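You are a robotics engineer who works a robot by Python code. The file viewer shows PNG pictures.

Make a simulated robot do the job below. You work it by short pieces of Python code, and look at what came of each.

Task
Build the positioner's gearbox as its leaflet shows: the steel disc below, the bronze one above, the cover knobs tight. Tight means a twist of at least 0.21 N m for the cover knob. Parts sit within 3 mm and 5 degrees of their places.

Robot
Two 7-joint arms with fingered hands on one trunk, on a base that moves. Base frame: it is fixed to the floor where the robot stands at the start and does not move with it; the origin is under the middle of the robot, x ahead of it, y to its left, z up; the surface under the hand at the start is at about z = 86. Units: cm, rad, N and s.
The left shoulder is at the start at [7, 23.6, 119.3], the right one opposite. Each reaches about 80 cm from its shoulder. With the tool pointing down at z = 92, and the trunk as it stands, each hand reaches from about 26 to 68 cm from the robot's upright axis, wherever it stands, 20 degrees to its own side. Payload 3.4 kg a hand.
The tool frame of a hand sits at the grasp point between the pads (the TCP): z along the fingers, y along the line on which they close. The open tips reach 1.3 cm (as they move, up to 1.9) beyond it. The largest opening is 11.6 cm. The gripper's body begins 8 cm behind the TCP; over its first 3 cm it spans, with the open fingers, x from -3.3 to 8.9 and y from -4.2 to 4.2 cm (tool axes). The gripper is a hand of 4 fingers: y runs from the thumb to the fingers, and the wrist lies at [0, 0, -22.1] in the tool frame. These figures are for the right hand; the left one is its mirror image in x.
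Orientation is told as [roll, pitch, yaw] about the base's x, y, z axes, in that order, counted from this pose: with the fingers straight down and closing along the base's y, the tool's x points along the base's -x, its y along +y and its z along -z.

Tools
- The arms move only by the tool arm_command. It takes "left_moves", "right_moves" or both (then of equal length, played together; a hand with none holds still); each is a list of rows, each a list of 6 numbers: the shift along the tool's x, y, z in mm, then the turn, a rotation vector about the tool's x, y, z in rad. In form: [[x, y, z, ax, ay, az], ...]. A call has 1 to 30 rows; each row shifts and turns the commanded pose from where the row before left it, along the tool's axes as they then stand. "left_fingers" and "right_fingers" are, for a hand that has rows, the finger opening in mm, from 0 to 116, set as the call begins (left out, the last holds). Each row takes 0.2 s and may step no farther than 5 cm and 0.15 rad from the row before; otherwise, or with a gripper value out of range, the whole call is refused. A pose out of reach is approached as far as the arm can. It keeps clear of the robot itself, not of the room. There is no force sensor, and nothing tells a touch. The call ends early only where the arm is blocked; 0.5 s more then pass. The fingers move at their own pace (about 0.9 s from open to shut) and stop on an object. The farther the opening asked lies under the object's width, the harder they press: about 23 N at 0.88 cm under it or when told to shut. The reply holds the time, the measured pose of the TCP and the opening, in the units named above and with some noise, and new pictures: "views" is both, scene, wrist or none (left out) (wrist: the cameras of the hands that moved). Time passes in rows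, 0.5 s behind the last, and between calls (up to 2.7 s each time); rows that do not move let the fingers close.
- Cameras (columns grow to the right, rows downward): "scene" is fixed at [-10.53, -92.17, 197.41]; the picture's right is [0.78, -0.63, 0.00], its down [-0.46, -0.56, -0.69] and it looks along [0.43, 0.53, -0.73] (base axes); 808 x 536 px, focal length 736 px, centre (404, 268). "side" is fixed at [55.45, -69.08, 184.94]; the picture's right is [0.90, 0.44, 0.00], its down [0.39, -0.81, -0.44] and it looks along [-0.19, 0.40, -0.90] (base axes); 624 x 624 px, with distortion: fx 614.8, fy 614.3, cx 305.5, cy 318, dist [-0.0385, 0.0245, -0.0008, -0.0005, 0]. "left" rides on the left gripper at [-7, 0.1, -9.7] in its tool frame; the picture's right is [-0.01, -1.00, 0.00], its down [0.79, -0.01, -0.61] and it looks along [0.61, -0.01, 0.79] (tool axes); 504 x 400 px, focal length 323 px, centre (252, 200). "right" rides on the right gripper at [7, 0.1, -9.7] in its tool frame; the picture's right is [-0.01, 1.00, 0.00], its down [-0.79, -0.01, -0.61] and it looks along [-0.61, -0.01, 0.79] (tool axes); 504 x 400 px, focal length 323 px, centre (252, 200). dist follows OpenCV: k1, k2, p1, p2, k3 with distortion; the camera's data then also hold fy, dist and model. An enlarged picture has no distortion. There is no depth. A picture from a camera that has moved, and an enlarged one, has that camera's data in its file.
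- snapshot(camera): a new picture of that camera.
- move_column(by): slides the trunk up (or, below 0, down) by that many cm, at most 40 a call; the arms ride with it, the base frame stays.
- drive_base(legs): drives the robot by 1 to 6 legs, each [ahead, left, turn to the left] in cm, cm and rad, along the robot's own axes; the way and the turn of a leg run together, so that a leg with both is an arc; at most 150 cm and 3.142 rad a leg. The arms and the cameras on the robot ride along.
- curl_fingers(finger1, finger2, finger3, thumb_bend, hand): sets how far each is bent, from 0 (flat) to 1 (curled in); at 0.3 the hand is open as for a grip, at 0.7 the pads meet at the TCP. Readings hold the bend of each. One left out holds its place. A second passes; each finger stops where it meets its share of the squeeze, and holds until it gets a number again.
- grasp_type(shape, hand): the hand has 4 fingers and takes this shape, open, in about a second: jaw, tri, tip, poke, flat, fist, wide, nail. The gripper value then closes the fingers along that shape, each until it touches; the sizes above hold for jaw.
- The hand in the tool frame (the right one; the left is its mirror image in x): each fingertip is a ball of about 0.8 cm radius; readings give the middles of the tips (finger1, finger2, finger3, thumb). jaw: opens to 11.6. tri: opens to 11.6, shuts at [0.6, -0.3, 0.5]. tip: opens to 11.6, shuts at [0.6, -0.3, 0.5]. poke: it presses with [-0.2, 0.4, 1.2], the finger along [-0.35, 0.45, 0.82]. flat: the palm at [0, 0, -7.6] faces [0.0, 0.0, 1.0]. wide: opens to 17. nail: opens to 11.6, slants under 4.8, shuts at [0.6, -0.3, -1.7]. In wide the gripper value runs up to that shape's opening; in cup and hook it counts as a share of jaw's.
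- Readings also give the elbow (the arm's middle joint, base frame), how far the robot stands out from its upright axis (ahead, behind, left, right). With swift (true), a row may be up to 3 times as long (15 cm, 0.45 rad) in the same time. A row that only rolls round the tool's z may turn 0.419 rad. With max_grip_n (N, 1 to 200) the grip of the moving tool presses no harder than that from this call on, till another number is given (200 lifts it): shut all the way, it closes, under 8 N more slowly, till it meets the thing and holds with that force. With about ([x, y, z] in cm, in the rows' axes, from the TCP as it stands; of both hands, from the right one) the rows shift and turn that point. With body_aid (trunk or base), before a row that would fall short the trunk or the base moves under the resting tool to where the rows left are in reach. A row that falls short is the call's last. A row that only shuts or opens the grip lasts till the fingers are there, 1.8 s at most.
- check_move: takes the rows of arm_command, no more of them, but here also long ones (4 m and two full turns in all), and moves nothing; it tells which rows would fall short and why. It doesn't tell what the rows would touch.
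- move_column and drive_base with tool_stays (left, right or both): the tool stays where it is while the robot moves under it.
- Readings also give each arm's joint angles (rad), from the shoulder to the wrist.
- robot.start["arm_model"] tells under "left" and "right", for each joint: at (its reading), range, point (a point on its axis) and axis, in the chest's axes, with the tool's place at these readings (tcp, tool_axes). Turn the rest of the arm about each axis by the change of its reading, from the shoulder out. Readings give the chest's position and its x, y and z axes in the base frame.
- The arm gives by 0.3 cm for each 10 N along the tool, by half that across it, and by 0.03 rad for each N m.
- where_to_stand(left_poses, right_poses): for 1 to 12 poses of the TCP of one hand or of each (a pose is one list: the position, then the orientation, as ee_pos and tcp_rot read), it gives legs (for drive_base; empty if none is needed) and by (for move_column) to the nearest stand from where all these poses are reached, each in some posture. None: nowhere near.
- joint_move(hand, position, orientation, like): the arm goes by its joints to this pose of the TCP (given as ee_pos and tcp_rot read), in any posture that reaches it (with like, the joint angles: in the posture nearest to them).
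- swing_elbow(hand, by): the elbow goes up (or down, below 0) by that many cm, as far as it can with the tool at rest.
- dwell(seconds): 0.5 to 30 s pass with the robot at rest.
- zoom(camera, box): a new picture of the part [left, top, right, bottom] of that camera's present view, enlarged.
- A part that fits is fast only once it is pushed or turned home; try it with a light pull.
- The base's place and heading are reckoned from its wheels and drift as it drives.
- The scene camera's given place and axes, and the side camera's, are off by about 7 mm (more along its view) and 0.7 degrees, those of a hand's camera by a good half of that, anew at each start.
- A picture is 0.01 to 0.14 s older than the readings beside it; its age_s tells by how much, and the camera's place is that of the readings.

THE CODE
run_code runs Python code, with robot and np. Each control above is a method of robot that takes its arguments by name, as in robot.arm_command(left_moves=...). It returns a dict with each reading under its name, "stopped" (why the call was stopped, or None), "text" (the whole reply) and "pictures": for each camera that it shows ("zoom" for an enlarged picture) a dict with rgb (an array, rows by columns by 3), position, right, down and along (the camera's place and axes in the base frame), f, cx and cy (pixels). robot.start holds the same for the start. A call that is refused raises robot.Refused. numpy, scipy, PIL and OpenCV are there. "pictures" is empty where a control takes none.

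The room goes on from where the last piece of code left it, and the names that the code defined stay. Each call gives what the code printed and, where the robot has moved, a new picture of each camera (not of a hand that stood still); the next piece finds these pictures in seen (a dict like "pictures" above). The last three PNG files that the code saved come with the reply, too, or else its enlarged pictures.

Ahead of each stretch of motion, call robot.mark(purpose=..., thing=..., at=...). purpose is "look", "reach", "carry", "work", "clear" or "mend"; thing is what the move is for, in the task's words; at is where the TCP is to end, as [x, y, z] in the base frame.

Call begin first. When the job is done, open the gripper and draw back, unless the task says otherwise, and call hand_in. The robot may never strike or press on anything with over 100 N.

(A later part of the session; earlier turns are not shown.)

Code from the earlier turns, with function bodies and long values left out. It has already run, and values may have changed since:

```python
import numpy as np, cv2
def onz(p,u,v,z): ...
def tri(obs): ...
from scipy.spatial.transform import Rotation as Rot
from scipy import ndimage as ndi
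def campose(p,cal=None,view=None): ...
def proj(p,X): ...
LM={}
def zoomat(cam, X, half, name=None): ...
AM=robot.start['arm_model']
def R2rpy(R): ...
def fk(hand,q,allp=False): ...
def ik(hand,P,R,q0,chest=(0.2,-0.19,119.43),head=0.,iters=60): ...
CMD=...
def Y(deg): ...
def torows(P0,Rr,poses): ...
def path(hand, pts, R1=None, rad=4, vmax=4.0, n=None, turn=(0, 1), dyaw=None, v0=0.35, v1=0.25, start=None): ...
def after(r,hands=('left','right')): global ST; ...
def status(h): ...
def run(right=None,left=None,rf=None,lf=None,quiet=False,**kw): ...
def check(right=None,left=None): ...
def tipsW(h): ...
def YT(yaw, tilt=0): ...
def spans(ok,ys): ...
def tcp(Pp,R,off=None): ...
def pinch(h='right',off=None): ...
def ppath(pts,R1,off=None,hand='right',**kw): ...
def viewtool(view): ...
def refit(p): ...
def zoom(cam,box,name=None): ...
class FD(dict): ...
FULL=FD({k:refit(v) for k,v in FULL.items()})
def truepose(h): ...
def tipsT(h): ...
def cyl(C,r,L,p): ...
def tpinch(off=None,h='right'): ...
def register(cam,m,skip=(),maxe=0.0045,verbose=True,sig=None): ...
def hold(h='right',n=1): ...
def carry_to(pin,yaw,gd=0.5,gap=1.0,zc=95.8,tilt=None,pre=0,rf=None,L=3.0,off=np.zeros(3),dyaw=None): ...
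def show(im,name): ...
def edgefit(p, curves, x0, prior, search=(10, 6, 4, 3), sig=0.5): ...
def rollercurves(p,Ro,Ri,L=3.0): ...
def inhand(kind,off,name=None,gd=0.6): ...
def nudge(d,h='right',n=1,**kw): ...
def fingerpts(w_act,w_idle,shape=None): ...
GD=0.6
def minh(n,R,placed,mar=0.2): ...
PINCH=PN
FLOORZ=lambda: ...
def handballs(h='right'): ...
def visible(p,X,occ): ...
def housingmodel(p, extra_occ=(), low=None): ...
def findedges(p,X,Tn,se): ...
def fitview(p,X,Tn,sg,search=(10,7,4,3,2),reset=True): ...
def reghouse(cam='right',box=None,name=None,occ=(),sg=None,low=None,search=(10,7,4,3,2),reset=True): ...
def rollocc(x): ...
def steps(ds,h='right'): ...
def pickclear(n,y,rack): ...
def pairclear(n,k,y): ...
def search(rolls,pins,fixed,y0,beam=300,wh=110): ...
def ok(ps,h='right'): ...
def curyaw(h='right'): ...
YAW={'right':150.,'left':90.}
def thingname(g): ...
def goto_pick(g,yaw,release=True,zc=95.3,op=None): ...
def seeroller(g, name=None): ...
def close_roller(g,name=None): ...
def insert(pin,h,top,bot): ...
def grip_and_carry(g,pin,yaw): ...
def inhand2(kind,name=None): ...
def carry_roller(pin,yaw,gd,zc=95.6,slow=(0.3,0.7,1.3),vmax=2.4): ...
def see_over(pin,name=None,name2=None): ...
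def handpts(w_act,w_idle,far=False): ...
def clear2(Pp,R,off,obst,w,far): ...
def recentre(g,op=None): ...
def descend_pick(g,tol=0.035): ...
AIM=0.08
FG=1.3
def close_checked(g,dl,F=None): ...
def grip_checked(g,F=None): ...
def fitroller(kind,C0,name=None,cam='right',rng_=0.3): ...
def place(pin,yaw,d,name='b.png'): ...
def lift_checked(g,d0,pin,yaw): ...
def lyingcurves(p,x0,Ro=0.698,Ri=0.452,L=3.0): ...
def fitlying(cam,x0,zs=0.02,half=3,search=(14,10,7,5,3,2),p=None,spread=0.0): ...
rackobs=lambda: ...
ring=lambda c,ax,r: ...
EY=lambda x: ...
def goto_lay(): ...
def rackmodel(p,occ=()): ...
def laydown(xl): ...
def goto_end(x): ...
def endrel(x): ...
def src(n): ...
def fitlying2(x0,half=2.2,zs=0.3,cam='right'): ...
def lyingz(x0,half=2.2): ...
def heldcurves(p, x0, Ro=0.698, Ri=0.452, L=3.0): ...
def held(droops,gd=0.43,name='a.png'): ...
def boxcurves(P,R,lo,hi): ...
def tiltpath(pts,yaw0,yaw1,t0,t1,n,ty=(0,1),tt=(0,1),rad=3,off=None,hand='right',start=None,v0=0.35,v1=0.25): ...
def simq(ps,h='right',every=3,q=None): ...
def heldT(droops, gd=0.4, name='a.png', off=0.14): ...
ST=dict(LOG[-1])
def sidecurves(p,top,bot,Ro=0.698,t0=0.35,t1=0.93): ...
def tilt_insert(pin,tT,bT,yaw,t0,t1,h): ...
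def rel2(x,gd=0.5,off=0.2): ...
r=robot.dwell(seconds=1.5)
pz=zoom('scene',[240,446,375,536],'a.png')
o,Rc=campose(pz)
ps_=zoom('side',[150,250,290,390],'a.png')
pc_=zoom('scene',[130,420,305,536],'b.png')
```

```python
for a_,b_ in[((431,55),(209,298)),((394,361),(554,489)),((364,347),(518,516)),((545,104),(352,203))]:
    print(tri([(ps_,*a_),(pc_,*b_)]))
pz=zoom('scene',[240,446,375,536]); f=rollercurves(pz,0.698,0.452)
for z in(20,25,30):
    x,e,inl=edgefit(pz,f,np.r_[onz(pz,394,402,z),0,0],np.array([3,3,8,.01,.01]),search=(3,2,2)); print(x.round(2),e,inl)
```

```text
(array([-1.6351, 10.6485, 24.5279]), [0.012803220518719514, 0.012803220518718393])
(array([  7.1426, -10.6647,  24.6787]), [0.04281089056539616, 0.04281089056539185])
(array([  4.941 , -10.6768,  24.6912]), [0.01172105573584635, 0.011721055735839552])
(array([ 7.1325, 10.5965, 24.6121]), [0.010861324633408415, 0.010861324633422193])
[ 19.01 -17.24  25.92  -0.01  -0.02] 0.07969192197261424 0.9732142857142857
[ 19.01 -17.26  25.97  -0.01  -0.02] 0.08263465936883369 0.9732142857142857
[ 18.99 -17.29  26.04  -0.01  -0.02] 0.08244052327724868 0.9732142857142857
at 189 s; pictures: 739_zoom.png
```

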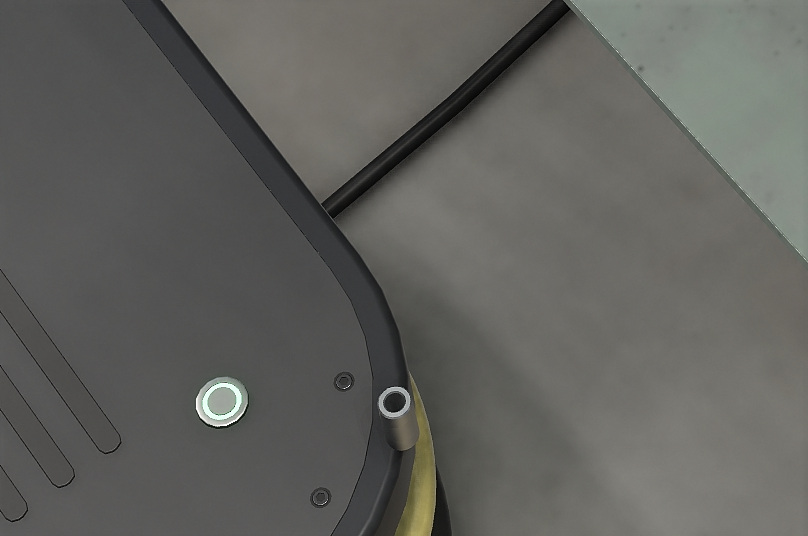

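```python
G2=onz(pz,394,402,27.6); print(G2)
for yaw in(0,45,90,135,180,225):
    for dz in(0,3):
        R=Y(yaw); P=tcp(G2+[0,0,-0.6+dz],R); r=robot.where_to_stand(right_poses=[list(P)+list(R2rpy(R))]); print(yaw,dz,r['text'].replace('\n',' '))
```

```text
[ 18.7068 -17.9722  27.6   ]
0 0 legs: [] by: -40.0
0 3 legs: [] by: -40.0
45 0 legs: [] by: -40.0
45 3 legs: [] by: -40.0
90 0 legs: [] by: -40.0
90 3 legs: [] by: -40.0
135 0 legs: [] by: -40.0
135 3 legs: [] by: -40.0
180 0 legs: [] by: -40.0
180 3 legs: [] by: -40.0
225 0 legs: [] by: -40.0
225 3 legs: [] by: -40.0
at 189 s; pictures: scene, side
```

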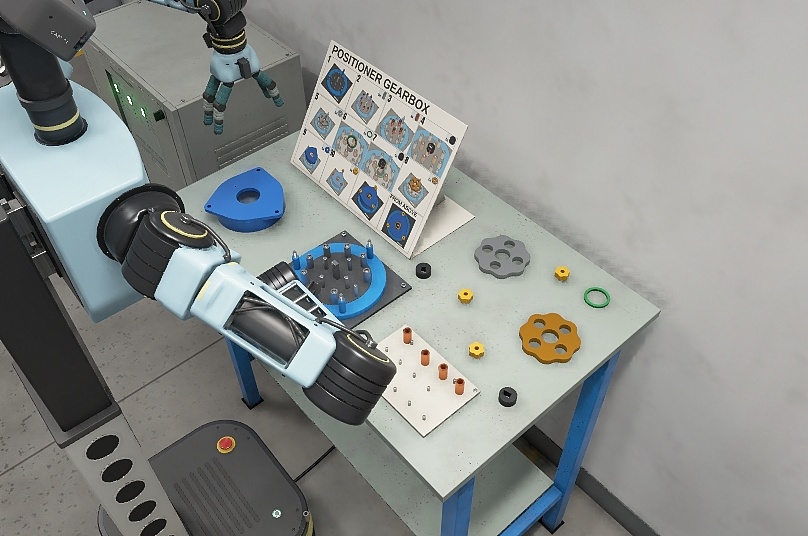

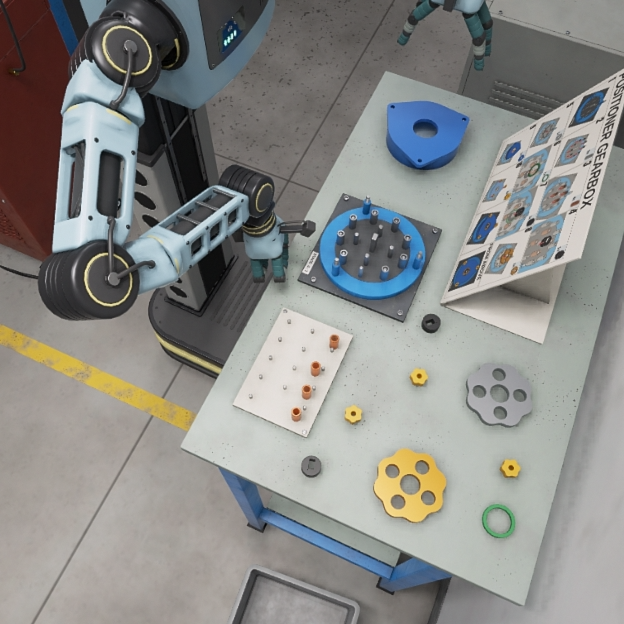

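```python
for dz in(-0.5,-1,-2,-4,-8):
    R=Y(135); P=tcp(G2+[0,0,-0.6+dz],R); r=robot.where_to_stand(right_poses=[list(P)+list(R2rpy(R))]); print(dz,r['text'].replace('\n',' '))
print(AM['right'].keys()); print(np.round(AM['right']['point'],1))
for zc in(100,97,94):
  for yaw in(90,135,180):
    R=Y(yaw); P=tcp(G2+[0,0,-0.6],R); q,e=ik('right',P,R,np.array([0,0.3,-0.5,0.8,-2.5,0.4,-0.5]),chest=(0.3,0,zc)); pts=fk('right',q,True)[2]
    print(zc,yaw,q.round(2),round(e,2),(pts[3]+[0.3,0,zc]).round(0))
print(ST['right_elbow'],ST['left_elbow'])
```

```text
-0.5 legs: [] by: -40.0
-1 legs: [] by: -40.0
-2 legs: [[0.0, 7.5, 0.0]] by: -40.0
-4 legs: [[-7.5, 7.5, 0.0]] by: -50.0
-8 legs: [[-7.5, 7.5, 0.0]] by: -50.0
dict_keys(['at', 'range', 'point', 'axis', 'slides', 'tcp', 'tool_axes'])
[[  6.8 -16.7   0. ]
 [  6.8 -23.4   0.1]
 [  3.5 -30.1   3.5]
 [ -1.6 -46.2  13. ]
 [  7.7 -45.2  16.9]
 [ 26.7 -38.4  21.2]
 [ 26.7 -38.4  15.7]]
100 90 [ 0.23  0.34 -1.61  0.9  -2.74  0.59  1.26] 0.0 [ 13. -30.  74.]
100 135 [ 0.37  0.33 -1.96  0.94 -2.69  0.54  0.76] 0.0 [ 16. -30.  75.]
100 180 [ 0.37  0.37 -1.97  0.96 -2.72  0.52  0.01] 0.0 [ 16. -31.  75.]
97 90 [ 0.41  0.44 -1.89  1.15 -2.71  0.66  1.52] 0.0 [ 17. -33.  73.]
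97 135 [ 0.42  0.45 -1.95  1.18 -2.74  0.65  0.81] 0.0 [ 17. -33.  73.]
97 180 [ 0.43  0.48 -1.97  1.2  -2.77  0.63  0.05] 0.0 [ 17. -34.  73.]
94 90 [ 0.45  0.53 -1.88  1.35 -2.73  0.76  1.54] 0.0 [ 17. -35.  71.]
94 135 [ 0.64  0.45 -2.24  1.37 -2.73  0.68  1.07] 0.0 [ 21. -33.  73.]
94 180 [ 0.64  0.49 -2.24  1.39 -2.76  0.67  0.29] 0.0 [ 21. -34.  73.]
[16.59, -47.92, 120.52] [24.34, 43.31, 137.2]
at 189 s; pictures: scene, side
```

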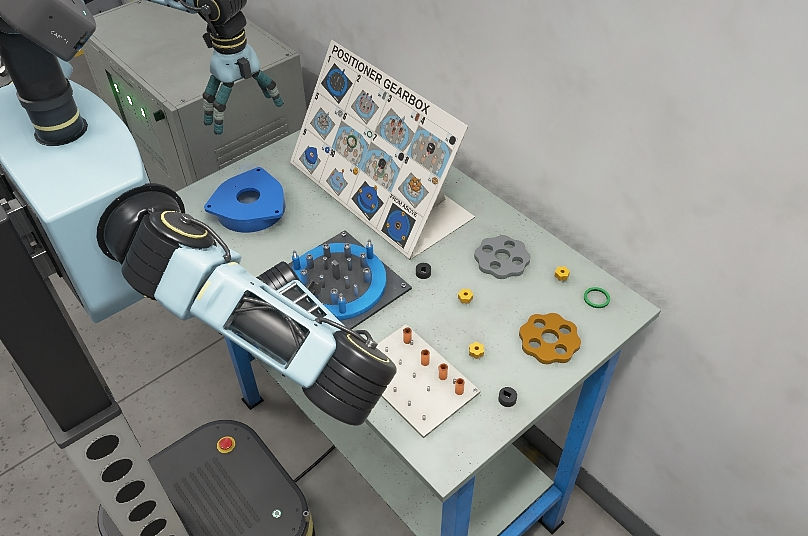

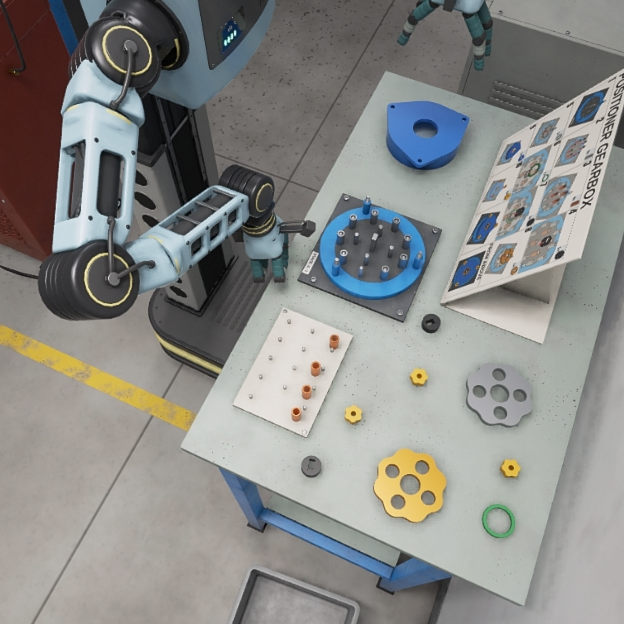

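```python
CHEST=np.array([0.25,0.0,129.35])
def tabledist(X):  # distance of points to the table top slab and its apron
    X=np.atleast_2d(X); xe=25.95-0.035*(X[:,1]+17)
    d1=np.hypot(np.maximum(0,xe-X[:,0]),np.maximum(0,np.maximum(X[:,2]-86.0,82.5-X[:,2])))
    d2=np.hypot(np.maximum(0,xe+2.5-X[:,0]),np.maximum(0,np.maximum(X[:,2]-86.0,74-X[:,2])))
    return np.minimum(d1,d2)
def armclear(h,q,P,R,chest):
    pts=fk(h,q,True)[2]+chest; t=np.linspace(0,1,9)[:,None]
    up=tabledist(pts[1]+(pts[3]-pts[1])*t).min()-7.5; fo=tabledist(pts[3]+(pts[5]-pts[3])*t).min()-6
    fp,rad=fingerpts(2.3,2.3); hand=(tabledist(P+fp@R.T)-rad).min(); body=tabledist(P+np.outer(np.linspace(-9,-20,5),R[:,2])).min()-5.5
    cam=tabledist(P+np.array([[9.3,0,-10.5],[7,0,-8.5]])@R.T).min()-1.2
    return np.round([up,fo,hand,body,cam],1),pts[3].round(0)
def simclear(ps,h='right',q=None,chest=None,every=2):
    q=np.array(ST[h+'_joint angles']) if q is None else q; chest=CHEST if chest is None else chest
    for i,(P,R) in enumerate(ps):
        q,e=ik(h,P,R,q,chest=chest)
        if i%every==0 or i==len(ps)-1: print(i,(P+R@PINCH).round(0),q.round(2),round(e,2),*armclear(h,q,P,R,chest))
    return q
print(pinch())
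psd=tiltpath([[21,-26,89.3],[15,-30,80],[15,-28,68],[G2[0],G2[1],G2[2]+2.5+29]],203,180,-10,0,20,ty=(0.1,0.9),tt=(0,0.5),rad=[3,4,5])
qd=simclear(psd); print(check(psd))
for dz in(-10,-20,-29): P,R=psd[-1]; print(armclear('right',qd,P+[0,0,dz],R,CHEST+[0,0,dz]))
```

```text
[ 27.3404 -18.0194  89.1301]
0 [ 27. -19.  89.] [ 0.89  1.22 -1.84  2.44 -2.6   1.15 -0.5 ] 0.0 [29.5 17.4  2.2  4.8  9.4] [ 16. -48. 121.]
2 [ 24. -22.  89.] [ 0.89  1.34 -1.88  2.48 -2.61  1.1  -0.53] 0.03 [32.2 17.9  2.5  5.6  9.3] [ 13. -49. 123.]
4 [ 21. -26.  89.] [ 0.93  1.5  -2.01  2.49 -2.64  0.99 -0.57] 0.55 [36.  17.9  4.5  6.8  8.8] [ 10. -51. 126.]
6 [ 18. -28.  85.] [ 0.84  1.5  -2.1   2.4  -2.8   0.89 -0.45] 0.0 [35.8 16.   5.9  6.5  5.6] [  9. -51. 125.]
8 [ 15. -30.  80.] [-0.64  1.33 -0.67  2.23 -2.83  0.87 -0.62] 0.02 [34.9 13.2  8.6  7.4  3.4] [  4. -50. 122.]
10 [ 15. -29.  74.] [-0.76  0.95 -0.45  2.   -2.84  0.91 -0.94] 0.05 [34.2  9.6 10.9  7.8  2.8] [ -3. -45. 115.]
12 [ 15. -27.  69.] [-0.34  0.95 -0.93  1.76 -2.84  0.8  -0.7 ] 0.39 [28.   6.8 12.1  7.4  4.9] [  3. -44. 112.]
14 [ 17. -24.  64.] [ 0.34  0.82 -1.79  1.54 -2.84  0.7  -0.15] 0.35 [19.7  5.1 12.8  6.1  3.6] [ 13. -41. 110.]
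16 [ 18. -21.  62.] [ 0.48  0.61 -2.04  1.37 -2.83  0.65  0.11] 0.0 [16.2  4.2 13.6  5.1  3.9] [ 17. -37. 108.]
18 [ 18. -19.  60.] [ 0.46  0.5  -2.02  1.23 -2.77  0.63  0.1 ] 0.0 [14.8  3.4 14.2  5.   5. ] [ 17. -34. 106.]
19 [ 19. -18.  59.] [ 0.45  0.46 -2.02  1.18 -2.75  0.61  0.09] 0.0 [14.4  3.2 14.5  5.   5.4] [ 17. -33. 106.]
right hand would fall short: row 4, 13 (row 4: joint 4 at its end (1 is at the shoulder); short by 0.5 cm and 0.0 rad; another posture of the arm reaches the last pose; with body_aid the robot looks for a place from which the rows are in reach)
right fingertips at the last pose, as now bent (base frame): [[18.7, -18.6, 59.1], [14.9, -18.5, 59.0], [14.9, -17.3, 59.0], [18.7, -17.3, 59.1]]
(array([ 6.1,  3.3, 23.2,  7.9, 15.1]), array([ 17., -33.,  96.]))
(array([ 1.9,  3.4, 32.6, 14.8, 25.1]), array([ 17., -33.,  86.]))
(array([ 3.5,  5. , 41.4, 22.7, 34. ]), array([ 17., -33.,  77.]))
at 189 s; pictures: scene, side
```

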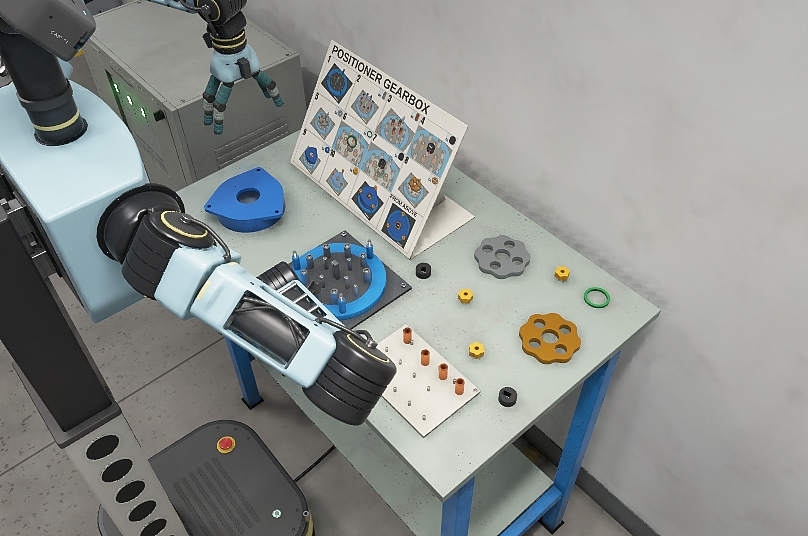

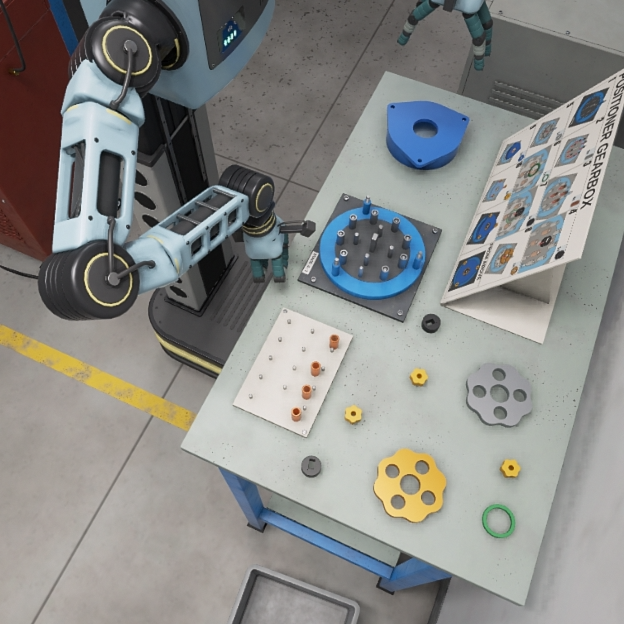

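```python
def keypath(keys,n,off=None,hand='right',rad=4,v0=0.35,v1=0.25,start=None):
    # keys: (point, yaw, tilt); the first is the present state
    off=PINCH if off is None else off
    K=np.array([np.r_[k[0],k[1],k[2]] for k in keys],float); W=np.array([1,1,1,0.4,0.4])
    s=np.r_[0,np.cumsum(np.linalg.norm(np.diff(K*W,axis=0),axis=1))]; L=s[-1]; u=np.linspace(0,L,600)
    C=np.stack([np.interp(u,s,K[:,i]) for i in range(5)],1)
    m=int(rad/L*600)
    if m>0:
        ext=np.vstack([2*C[0]-C[m:0:-1],C,2*C[-1]-C[-2:-m-2:-1]]); C=ndi.uniform_filter1d(ext,2*m+1,axis=0)[m:-m]
    t=(np.arange(n)+.5)/n; v=np.minimum(1,np.minimum(v0+(1-v0)*t/.2,v1+(1-v1)*(1-t)/.25)); f=np.cumsum(v)/v.sum()
    out=[]
    for fi in f:
        c=np.array([np.interp(fi*L,u,C[:,i]) for i in range(5)]); R=YT(c[3],c[4]); out.append((c[:3]-R@off,R))
    return out
def rowinfo(ps,h='right'):
    rows=np.array(torows(*CMD[h],ps)); print('max step',np.linalg.norm(rows[:,:3],axis=1).max().round(0),'max turn',np.linalg.norm(rows[:,3:],axis=1).max().round(3),'n',len(rows))
psd=keypath([(pinch(),203,-10),([18,-24,89.5],195,14),([13,-27,82],185,17),([12.5,-26,70],180,15),([15,-21,28.4+32],180,9)],18,rad=3)
qd=simclear(psd); print(check(psd)); rowinfo(psd)
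for dz in(-10,-15,-20,-25,-28.4): P,R=psd[-1]; print(armclear('right',qd,P+[0,0,dz],R,CHEST+[0,0,dz]))
ps2=keypath([([15,-21,32],180,9),(G2+[0,0,1.35],180,0),(G2-[0,0,0.6],180,0)],8,rad=1); simclear(ps2,q=qd,chest=CHEST-[0,0,28.4])
Pl,Rl=CMD['left']; psl=[(Pl+[0,0,12*(i+1)/18],Rl) for i in range(18)]; print(check(left=psl))
```

```text
0 [ 26. -19.  89.] [ 0.89  1.19 -1.83  2.43 -2.57  1.18 -0.48] 0.0 [29.  17.4  2.2  4.8  9.3] [ 16. -48. 121.]
2 [ 24. -20.  89.] [ 0.9   1.24 -1.84  2.46 -2.46  1.23 -0.5 ] 0.0 [30.  18.1  2.9  5.9  8.9] [ 16. -48. 122.]
4 [ 20. -23.  89.] [ 0.9   1.31 -1.85  2.48 -2.3   1.29 -0.53] 0.02 [31.6 18.3  6.1  7.5  8. ] [ 14. -49. 123.]
6 [ 16. -25.  87.] [ 0.83  1.35 -1.91  2.42 -2.31  1.21 -0.5 ] 0.0 [32.1 15.9  7.8  7.5  5.7] [ 13. -49. 123.]
8 [ 13. -27.  82.] [ 0.73  1.31 -1.97  2.28 -2.38  1.05 -0.42] 0.0 [30.9 12.3 10.7  7.6  2.8] [ 13. -49. 122.]
10 [ 13. -26.  76.] [ 0.64  1.15 -1.99  2.05 -2.44  0.91 -0.33] 0.0 [26.8  7.9 12.4  6.6  2.8] [ 14. -47. 118.]
12 [ 13. -26.  70.] [ 0.55  0.96 -1.98  1.79 -2.48  0.79 -0.25] 0.0 [22.5  4.9 14.2  5.4  5.4] [ 15. -44. 114.]
14 [ 14. -23.  64.] [ 0.47  0.77 -1.95  1.54 -2.52  0.71 -0.2 ] 0.0 [18.7  4.  14.5  4.9  5. ] [ 16. -41. 110.]
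16 [ 15. -21.  61.] [ 0.43  0.64 -1.94  1.35 -2.54  0.66 -0.19] 0.0 [16.6  3.9 15.6  5.1  6.1] [ 16. -38. 108.]
17 [ 15. -21.  60.] [ 0.41  0.6  -1.93  1.29 -2.54  0.64 -0.19] 0.0 [16.1  3.9 16.   5.3  6.6] [ 16. -37. 107.]
every row is in reach
right fingertips at the last pose, as now bent (base frame): [[15.0, -21.7, 60.4], [11.2, -21.6, 60.9], [11.2, -20.4, 60.9], [15.0, -20.4, 60.4]]
max step 32.0 max turn 0.095 n 18
(array([ 7.9,  4.3, 23.7,  8.2, 15.6]), array([ 16., -37.,  97.]))
(array([ 4.9,  4.4, 28. , 10.8, 20.5]), array([ 16., -37.,  92.]))
(array([ 3.4,  4.7, 32.6, 14.3, 25.4]), array([ 16., -37.,  87.]))
(array([ 3.3,  4.8, 37.3, 18.4, 30.3]), array([ 16., -37.,  82.]))
(array([ 4. ,  5.5, 40.5, 21.3, 33.7]), array([ 16., -37.,  79.]))
0 [ 15. -21.  32.] [ 0.41  0.58 -1.93  1.27 -2.56  0.64 -0.17] 0.01 [ 4.1  5.6 40.7 21.6 33.8] [ 16. -36.  78.]
2 [ 17. -20.  31.] [ 0.38  0.52 -1.9   1.19 -2.64  0.62 -0.12] 0.0 [ 4.7  6.2 41.4 22.4 34.3] [ 15. -35.  77.]
4 [ 18. -18.  29.] [ 0.35  0.45 -1.88  1.09 -2.72  0.59 -0.07] 0.0 [ 5.2  6.8 42.2 23.4 34.9] [ 15. -33.  77.]
6 [ 19. -18.  28.] [ 0.32  0.36 -1.87  0.92 -2.72  0.52 -0.08] 0.0 [ 5.7  7.7 43.8 25.  36.6] [ 15. -31.  76.]
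7 [ 19. -18.  27.] [ 0.31  0.34 -1.88  0.87 -2.71  0.49 -0.09] 0.0 [ 5.9  7.9 44.4 25.5 37.1] [ 14. -30.  75.]
every row is in reach
left fingertips at the last pose, as now bent (base frame): [[33.1, 18.9, 126.5], [33.1, 15.1, 126.5], [46.3, 15.1, 126.5], [46.3, 18.9, 126.5]]
at 189 s; pictures: scene, side
```

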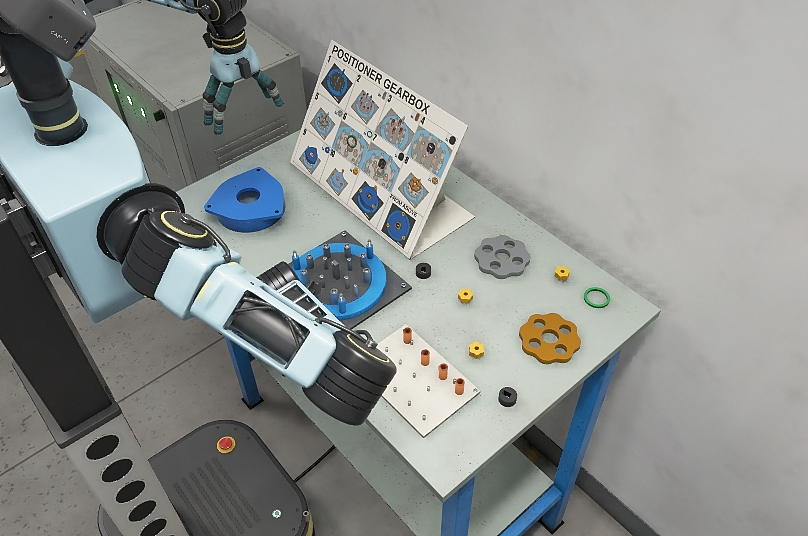

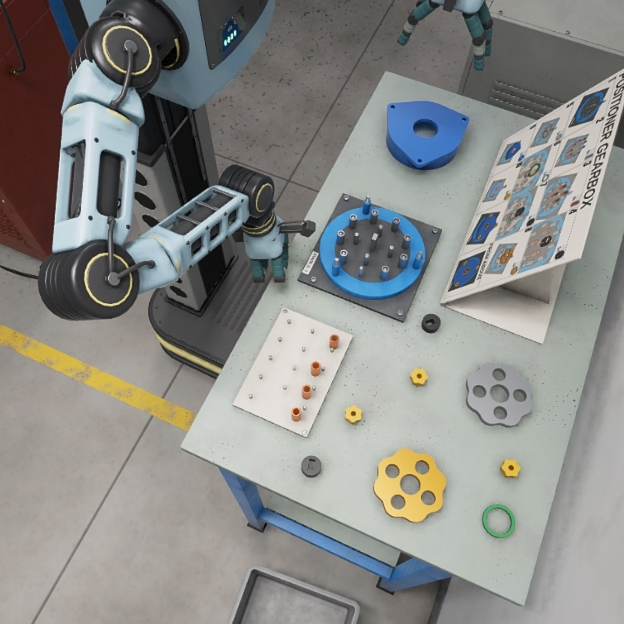

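```python
robot.mark(purpose='mend',thing='fallen grey roller',at=tcp(G2-[0,0,0.6],Y(180)).tolist())
psl=path('left',[CMD['left'][0]+[0,0,10]],n=18)
run(psd,psl,rf=21); YAW['right']=180
q=np.array(ST['right_joint angles']); P,R=CMD['right']; print(ST['right_elbow'],ST['left_elbow'])
for dz in(-10,-15,-20,-25,-28.4): print(armclear('right',q,P+[0,0,dz],R,CHEST+[0,0,dz]))
```

```text
right t 193.8 pos [ 12.84 -21.01  59.05] rpy [-0.003, -0.157, -3.138] err [-0.01 -0.01  0.08] [ 0.003 -0.     0.003] w 2.07 stop None
   tips [[1.9, 1.85, -1.73], [-1.91, 1.87, -1.72], [-1.97, -1.81, -1.75], [1.94, -1.78, -1.71]] q [0.405, 0.609, -1.918, 1.311, -2.557, 0.651, -0.187] chest [0.18, -0.04, 129.34]
left t 193.8 pos [ 39.83  17.05 125.03] rpy [-0.003, 0.004, 1.573] err [-0.17  0.05  0.03] [-0.004 -0.003  0.002] w 11.6 stop None
   tips [[-1.89, 6.61, 0.47], [1.81, 6.52, 0.55], [1.91, -6.64, 0.52], [-1.85, -6.55, 0.53]] q [2.155, 0.857, -1.663, 1.932, -1.089, 1.754, 1.107] chest [0.18, -0.04, 129.34]
[15.42, -37.16, 106.9] [24.03, 42.58, 140.51]
(array([ 8.1,  4.5, 23.7,  8.2, 15.6]), array([ 16., -37.,  97.]))
(array([ 5.1,  4.6, 28. , 10.8, 20.5]), array([ 16., -37.,  92.]))
(array([ 3.6,  4.9, 32.6, 14.3, 25.4]), array([ 16., -37.,  87.]))
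(array([ 3.5,  5. , 37.3, 18.4, 30.3]), array([ 16., -37.,  82.]))
(array([ 4.2,  5.7, 40.5, 21.3, 33.7]), array([ 16., -37.,  79.]))
at 194 s; pictures: scene, right, left, side
```

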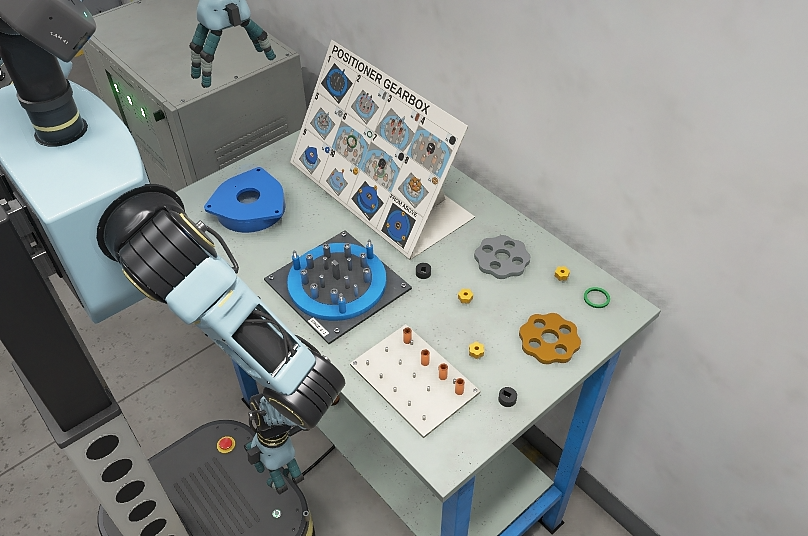

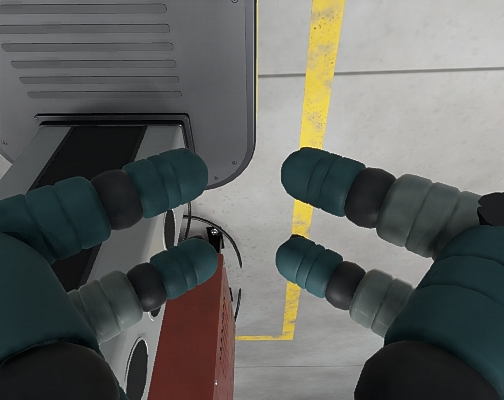

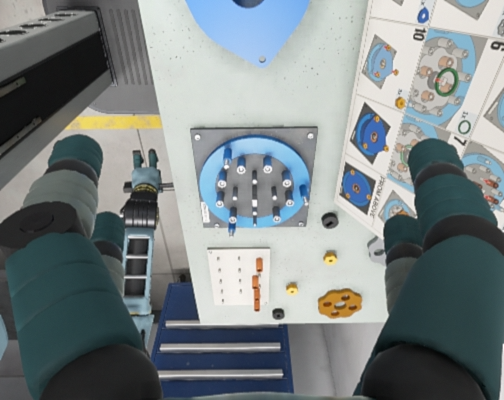

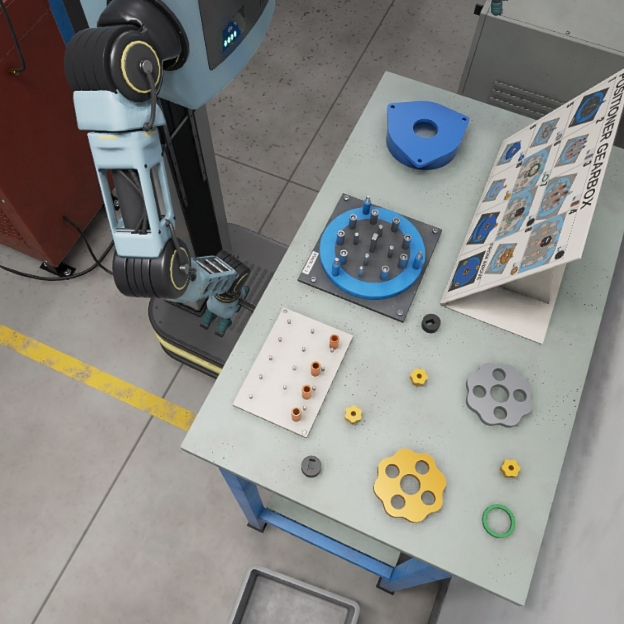

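```python
def column(by,**kw):
    global CHEST
    r=robot.move_column(by=by,**kw); after(r); print('stopped',r['stopped'],ST['chest position'])
    if r['stopped']: print(r['text'])
    for h in CMD:
        if kw.get('tool_stays') not in(h,'both'): CMD[h]=(CMD[h][0]+[0,0,by],CMD[h][1])
        status(h)
    CHEST=CHEST+[0,0,by]
column(-28.4)
zoom('scene',[240,446,375,536],'a.png'); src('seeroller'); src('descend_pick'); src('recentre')
```

```text
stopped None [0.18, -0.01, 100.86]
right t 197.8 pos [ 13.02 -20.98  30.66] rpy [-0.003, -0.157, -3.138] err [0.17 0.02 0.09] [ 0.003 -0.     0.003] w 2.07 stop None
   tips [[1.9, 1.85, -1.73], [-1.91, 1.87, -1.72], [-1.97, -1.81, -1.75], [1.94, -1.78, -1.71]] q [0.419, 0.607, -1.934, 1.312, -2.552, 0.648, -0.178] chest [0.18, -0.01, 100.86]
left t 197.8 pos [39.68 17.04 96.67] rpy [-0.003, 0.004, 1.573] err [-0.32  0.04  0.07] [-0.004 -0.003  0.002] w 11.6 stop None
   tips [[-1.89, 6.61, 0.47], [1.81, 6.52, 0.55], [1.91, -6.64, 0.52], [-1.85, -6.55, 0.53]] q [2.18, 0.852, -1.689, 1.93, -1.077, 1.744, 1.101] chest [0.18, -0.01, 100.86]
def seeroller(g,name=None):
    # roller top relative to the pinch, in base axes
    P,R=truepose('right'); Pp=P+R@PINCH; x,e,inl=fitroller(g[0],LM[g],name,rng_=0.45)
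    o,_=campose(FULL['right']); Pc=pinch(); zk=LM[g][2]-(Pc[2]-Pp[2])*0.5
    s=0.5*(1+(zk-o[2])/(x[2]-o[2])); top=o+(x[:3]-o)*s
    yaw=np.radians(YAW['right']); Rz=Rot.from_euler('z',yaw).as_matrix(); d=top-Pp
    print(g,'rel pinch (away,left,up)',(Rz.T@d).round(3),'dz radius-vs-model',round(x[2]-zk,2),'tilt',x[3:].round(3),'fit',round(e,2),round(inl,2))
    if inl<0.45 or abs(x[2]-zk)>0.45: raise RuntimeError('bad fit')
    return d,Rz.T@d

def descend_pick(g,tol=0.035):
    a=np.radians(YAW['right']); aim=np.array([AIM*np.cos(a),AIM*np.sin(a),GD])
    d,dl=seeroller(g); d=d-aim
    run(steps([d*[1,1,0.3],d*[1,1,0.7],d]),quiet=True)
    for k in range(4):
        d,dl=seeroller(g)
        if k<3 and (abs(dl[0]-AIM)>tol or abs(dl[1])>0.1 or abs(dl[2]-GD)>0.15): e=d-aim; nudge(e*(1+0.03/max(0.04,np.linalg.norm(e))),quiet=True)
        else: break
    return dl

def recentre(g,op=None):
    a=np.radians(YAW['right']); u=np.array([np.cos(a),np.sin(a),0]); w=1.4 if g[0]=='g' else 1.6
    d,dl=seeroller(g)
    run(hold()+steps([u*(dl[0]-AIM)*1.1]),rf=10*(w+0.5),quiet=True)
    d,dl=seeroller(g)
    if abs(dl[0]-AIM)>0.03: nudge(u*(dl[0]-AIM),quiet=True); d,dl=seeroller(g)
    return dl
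at 198 s; pictures: scene, right, left, side, a.png
```

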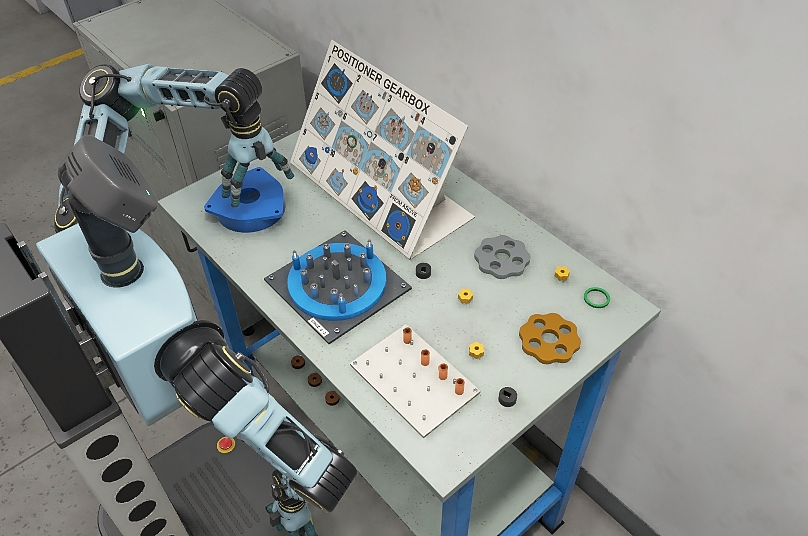

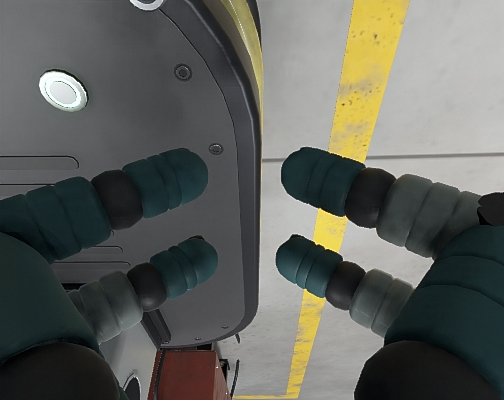

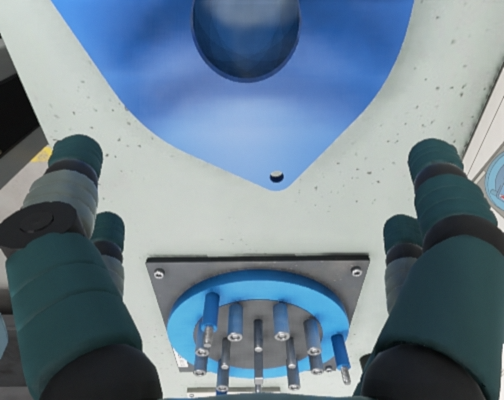

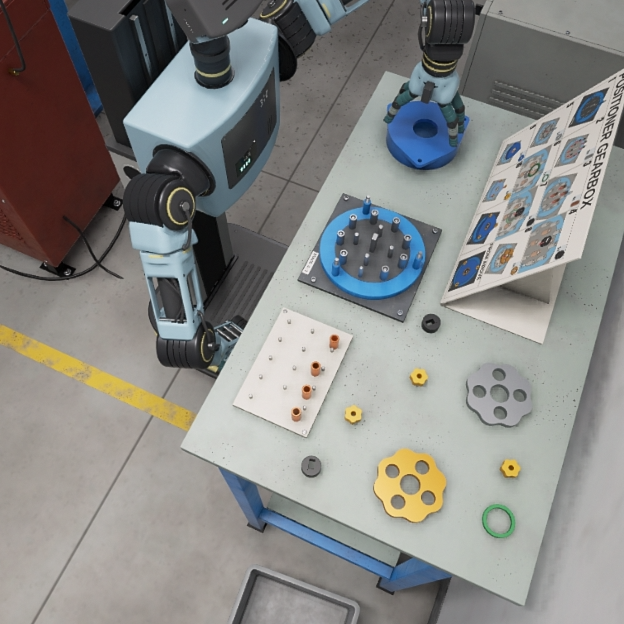

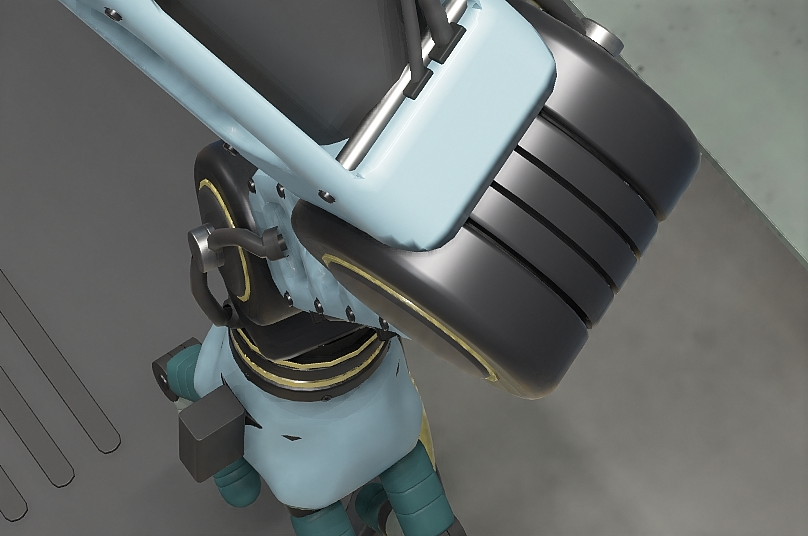

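```python
p=FULL['right']; print(proj(p,G2),proj(p,G2-[0.7,0,0]),onz(p,147,11,27.6))
print('deck screws',[onz(p,*uv,24.6).round(2) for uv in[(183,72),(216,148),(63,90)]],[onz(pz,*uv,24.6).round(2) for uv in[(344,382),(321,497),(222,403)]])
LM['g9']=G2.copy()
ps2=keypath([(pinch(),180,9),(G2+[-0.3,-0.3,2.8],180,0),(G2+[0,0,1.6],180,0)],7,rad=1); ok(ps2)
run(ps2)
x,e,inl=fitroller('g',G2,'a.png',rng_=0.6); print(x,e,inl,tpinch())
```

```text
[145.6533  -7.7644] [150.9447  17.3191] [ 18.1903 -17.8891  27.6   ]
deck screws [array([ 14.82, -18.05,  24.6 ]), array([ 10.49, -19.19,  24.6 ]), array([ 13.97, -12.18,  24.6 ])] [array([ 18.13, -14.63,  24.6 ]), array([ 14.7 , -18.06,  24.6 ]), array([ 13.79, -12.18,  24.6 ])]
right t 199.7 pos [ 16.86 -17.83  27.66] rpy [0.002, -0.003, -3.141] err [0.05 0.14 0.21] [-0.002  0.003  0.001] w 2.07 stop None
   tips [[1.9, 1.85, -1.73], [-1.91, 1.87, -1.72], [-1.97, -1.81, -1.75], [1.94, -1.78, -1.71]] q [0.351, 0.442, -1.868, 1.084, -2.756, 0.602, -0.052] chest [0.18, -0.0, 100.86]
[ 18.6931 -17.7605  27.5421   0.0064   0.0004] 0.37513359247218725 0.7767857142857143 [ 18.7662 -17.8252  29.4032]
at 200 s; pictures: scene, right, side, a.png
```

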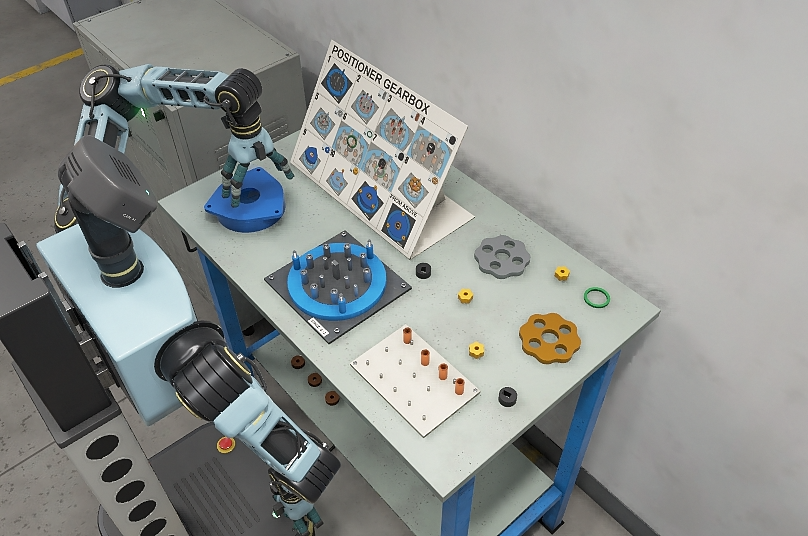

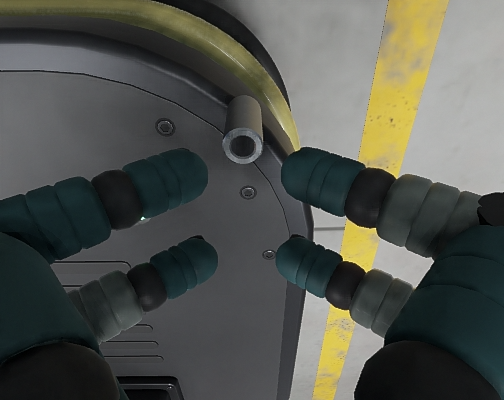

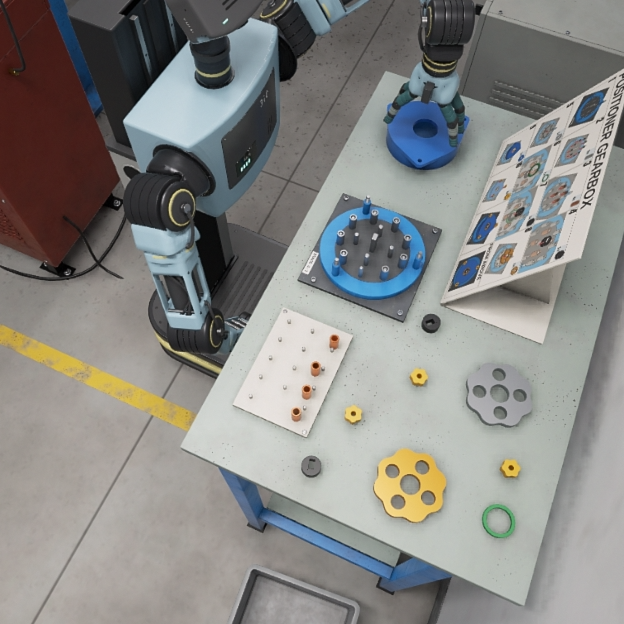

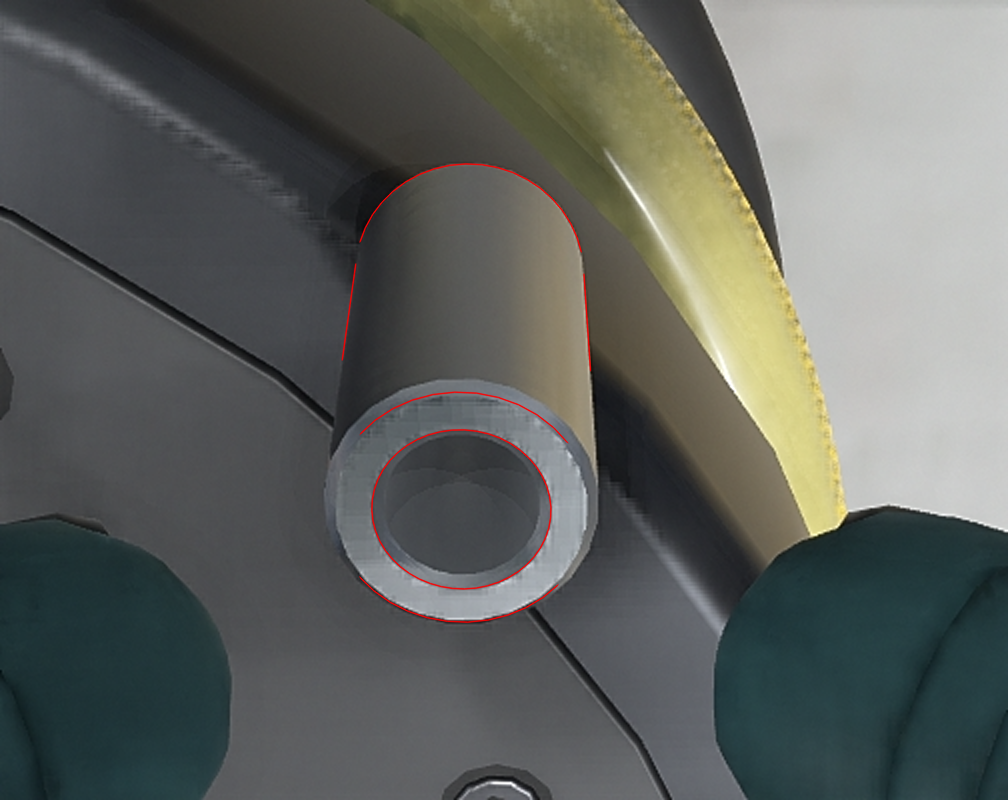

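```python
LM['g9']=x[:3].copy()
print(check(steps([[0,0,-1],[0,0,-2.0],[0,0,-2.7]])).split('\n')[0])
dl=descend_pick('g9',0.035); print(dl); status('right')
```

```text
every row is in reach
g9 rel pinch (away,left,up) [ 0.046 -0.063 -1.813] dz radius-vs-model -0.11 tilt [0.007 0.   ] fit 0.41 0.72
code39:28: RuntimeWarning: invalid value encountered in arccos
  t=np.linspace(1.5,L-0.15,10)[:,None]; be=np.arccos(Ro/dist)
g9 rel pinch (away,left,up) [ 0.087 -0.038  0.575] dz radius-vs-model -0.22 tilt [ 0.018 -0.003] fit 0.33 0.77
[ 0.0872 -0.0382  0.5745]
right t 200.8 pos [ 17.03 -17.92  25.18] rpy [0.002, -0.003, -3.139] err [ 0.19 -0.01  0.14] [-0.002  0.003  0.003] w 2.07 stop None
   tips [[1.9, 1.85, -1.73], [-1.91, 1.87, -1.72], [-1.97, -1.81, -1.75], [1.94, -1.78, -1.71]] q [0.316, 0.335, -1.873, 0.871, -2.698, 0.503, -0.106] chest [0.18, 0.01, 100.86]
at 201 s; pictures: scene, right, side, 776_zoom.png, 779_zoom.png
```

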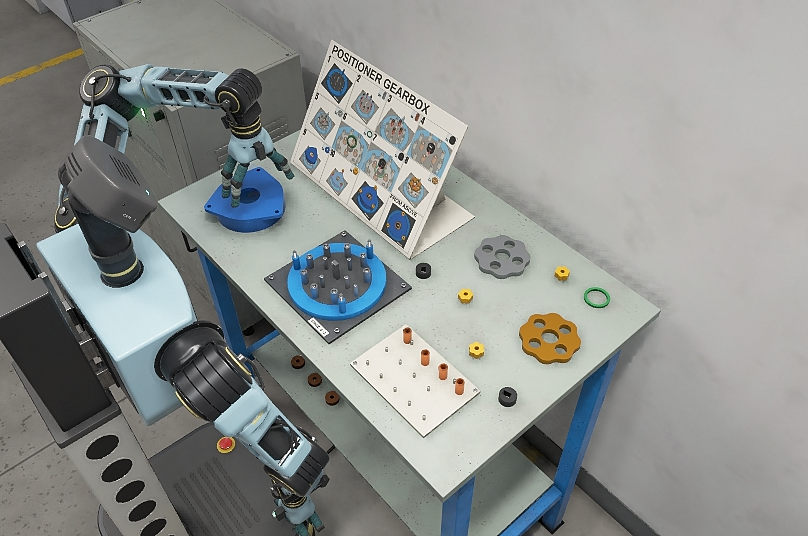

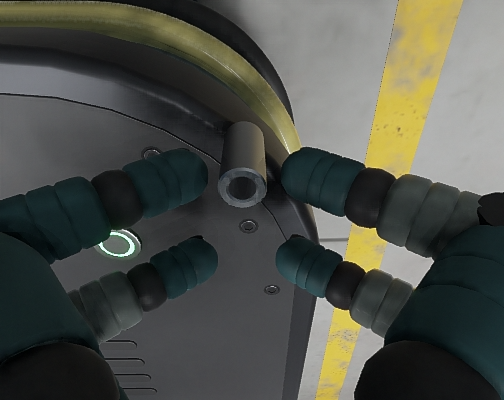

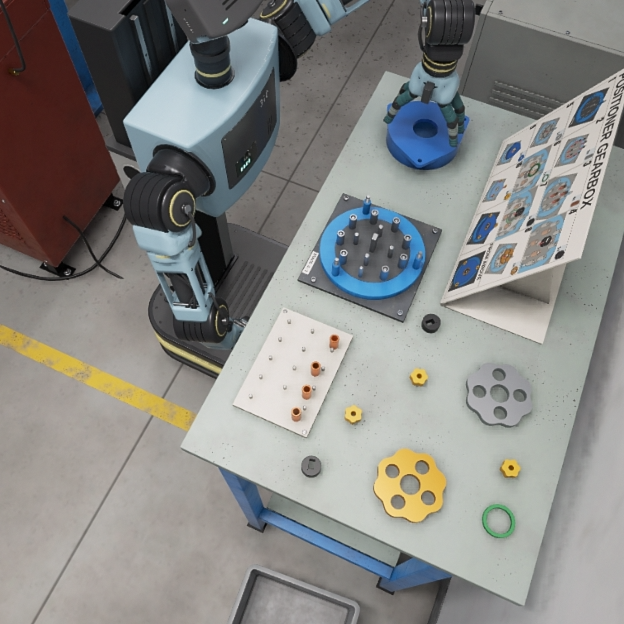

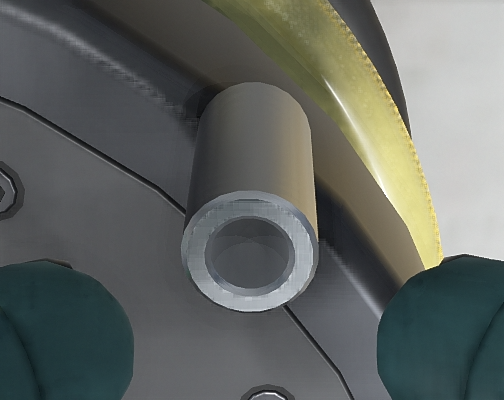

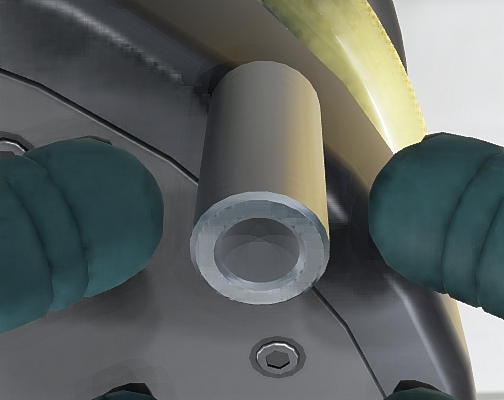

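```python
x,d,t,inl=inhand2('g','a.png')
def sidefit(x,kind='g',fixt=True):
    Ro,Ri=(0.698,0.452) if kind in'gp' else (0.798,0.552)
    p=zoomat('right',x[:3]-[0,0,1.3],2.2); f=rollercurves(p,Ro,Ri); o,_=campose(p)
    def g(x):
        C=x[:3]; ax=np.array([x[3],x[4],-1.]);ax/=np.linalg.norm(ax); h=(o-C)-ax*((o-C)@ax); dist=np.linalg.norm(h); h/=dist; s=np.cross(ax,h); be=np.arccos(Ro/dist); t=np.linspace(0.2,2.85,24)[:,None]
        return [C+ax*t+Ro*(np.cos(be)*h+np.sin(be)*s),C+ax*t+Ro*(np.cos(be)*h-np.sin(be)*s)]
    P,R=truepose('right'); Pp=P+R@PINCH; Rz=Rot.from_euler('z',R2rpy(R)[2]).as_matrix(); x0=np.r_[x[:3],0,0]
    for nm,cv in(('sides',g),('sides+ends',lambda x:g(x)+[f(x)[0],f(x)[5]]),('all',f)):
        y,e,inl=edgefit(p,cv,x0,np.array([.3,.3,.3,.003,.003]),search=(5,3,2,2)); print(nm,(Rz.T@(y[:3]-Pp)).round(3),round(e,2),round(inl,2))
sidefit(x); print(AIM,GD,FG)
```

```text
t 200.8 rel [ 0.169 -0.041  0.461] q 0.46 tilt [-0.018  0.002] fit 0.33 0.78 w 2.07
sides [ 0.136 -0.037  0.461] 0.15 0.98
sides+ends [ 0.149 -0.039  0.492] 0.25 0.86
all [ 0.166 -0.045  0.463] 0.32 0.76
0.08 0.6 1.3
at 201 s; pictures: a.png
```

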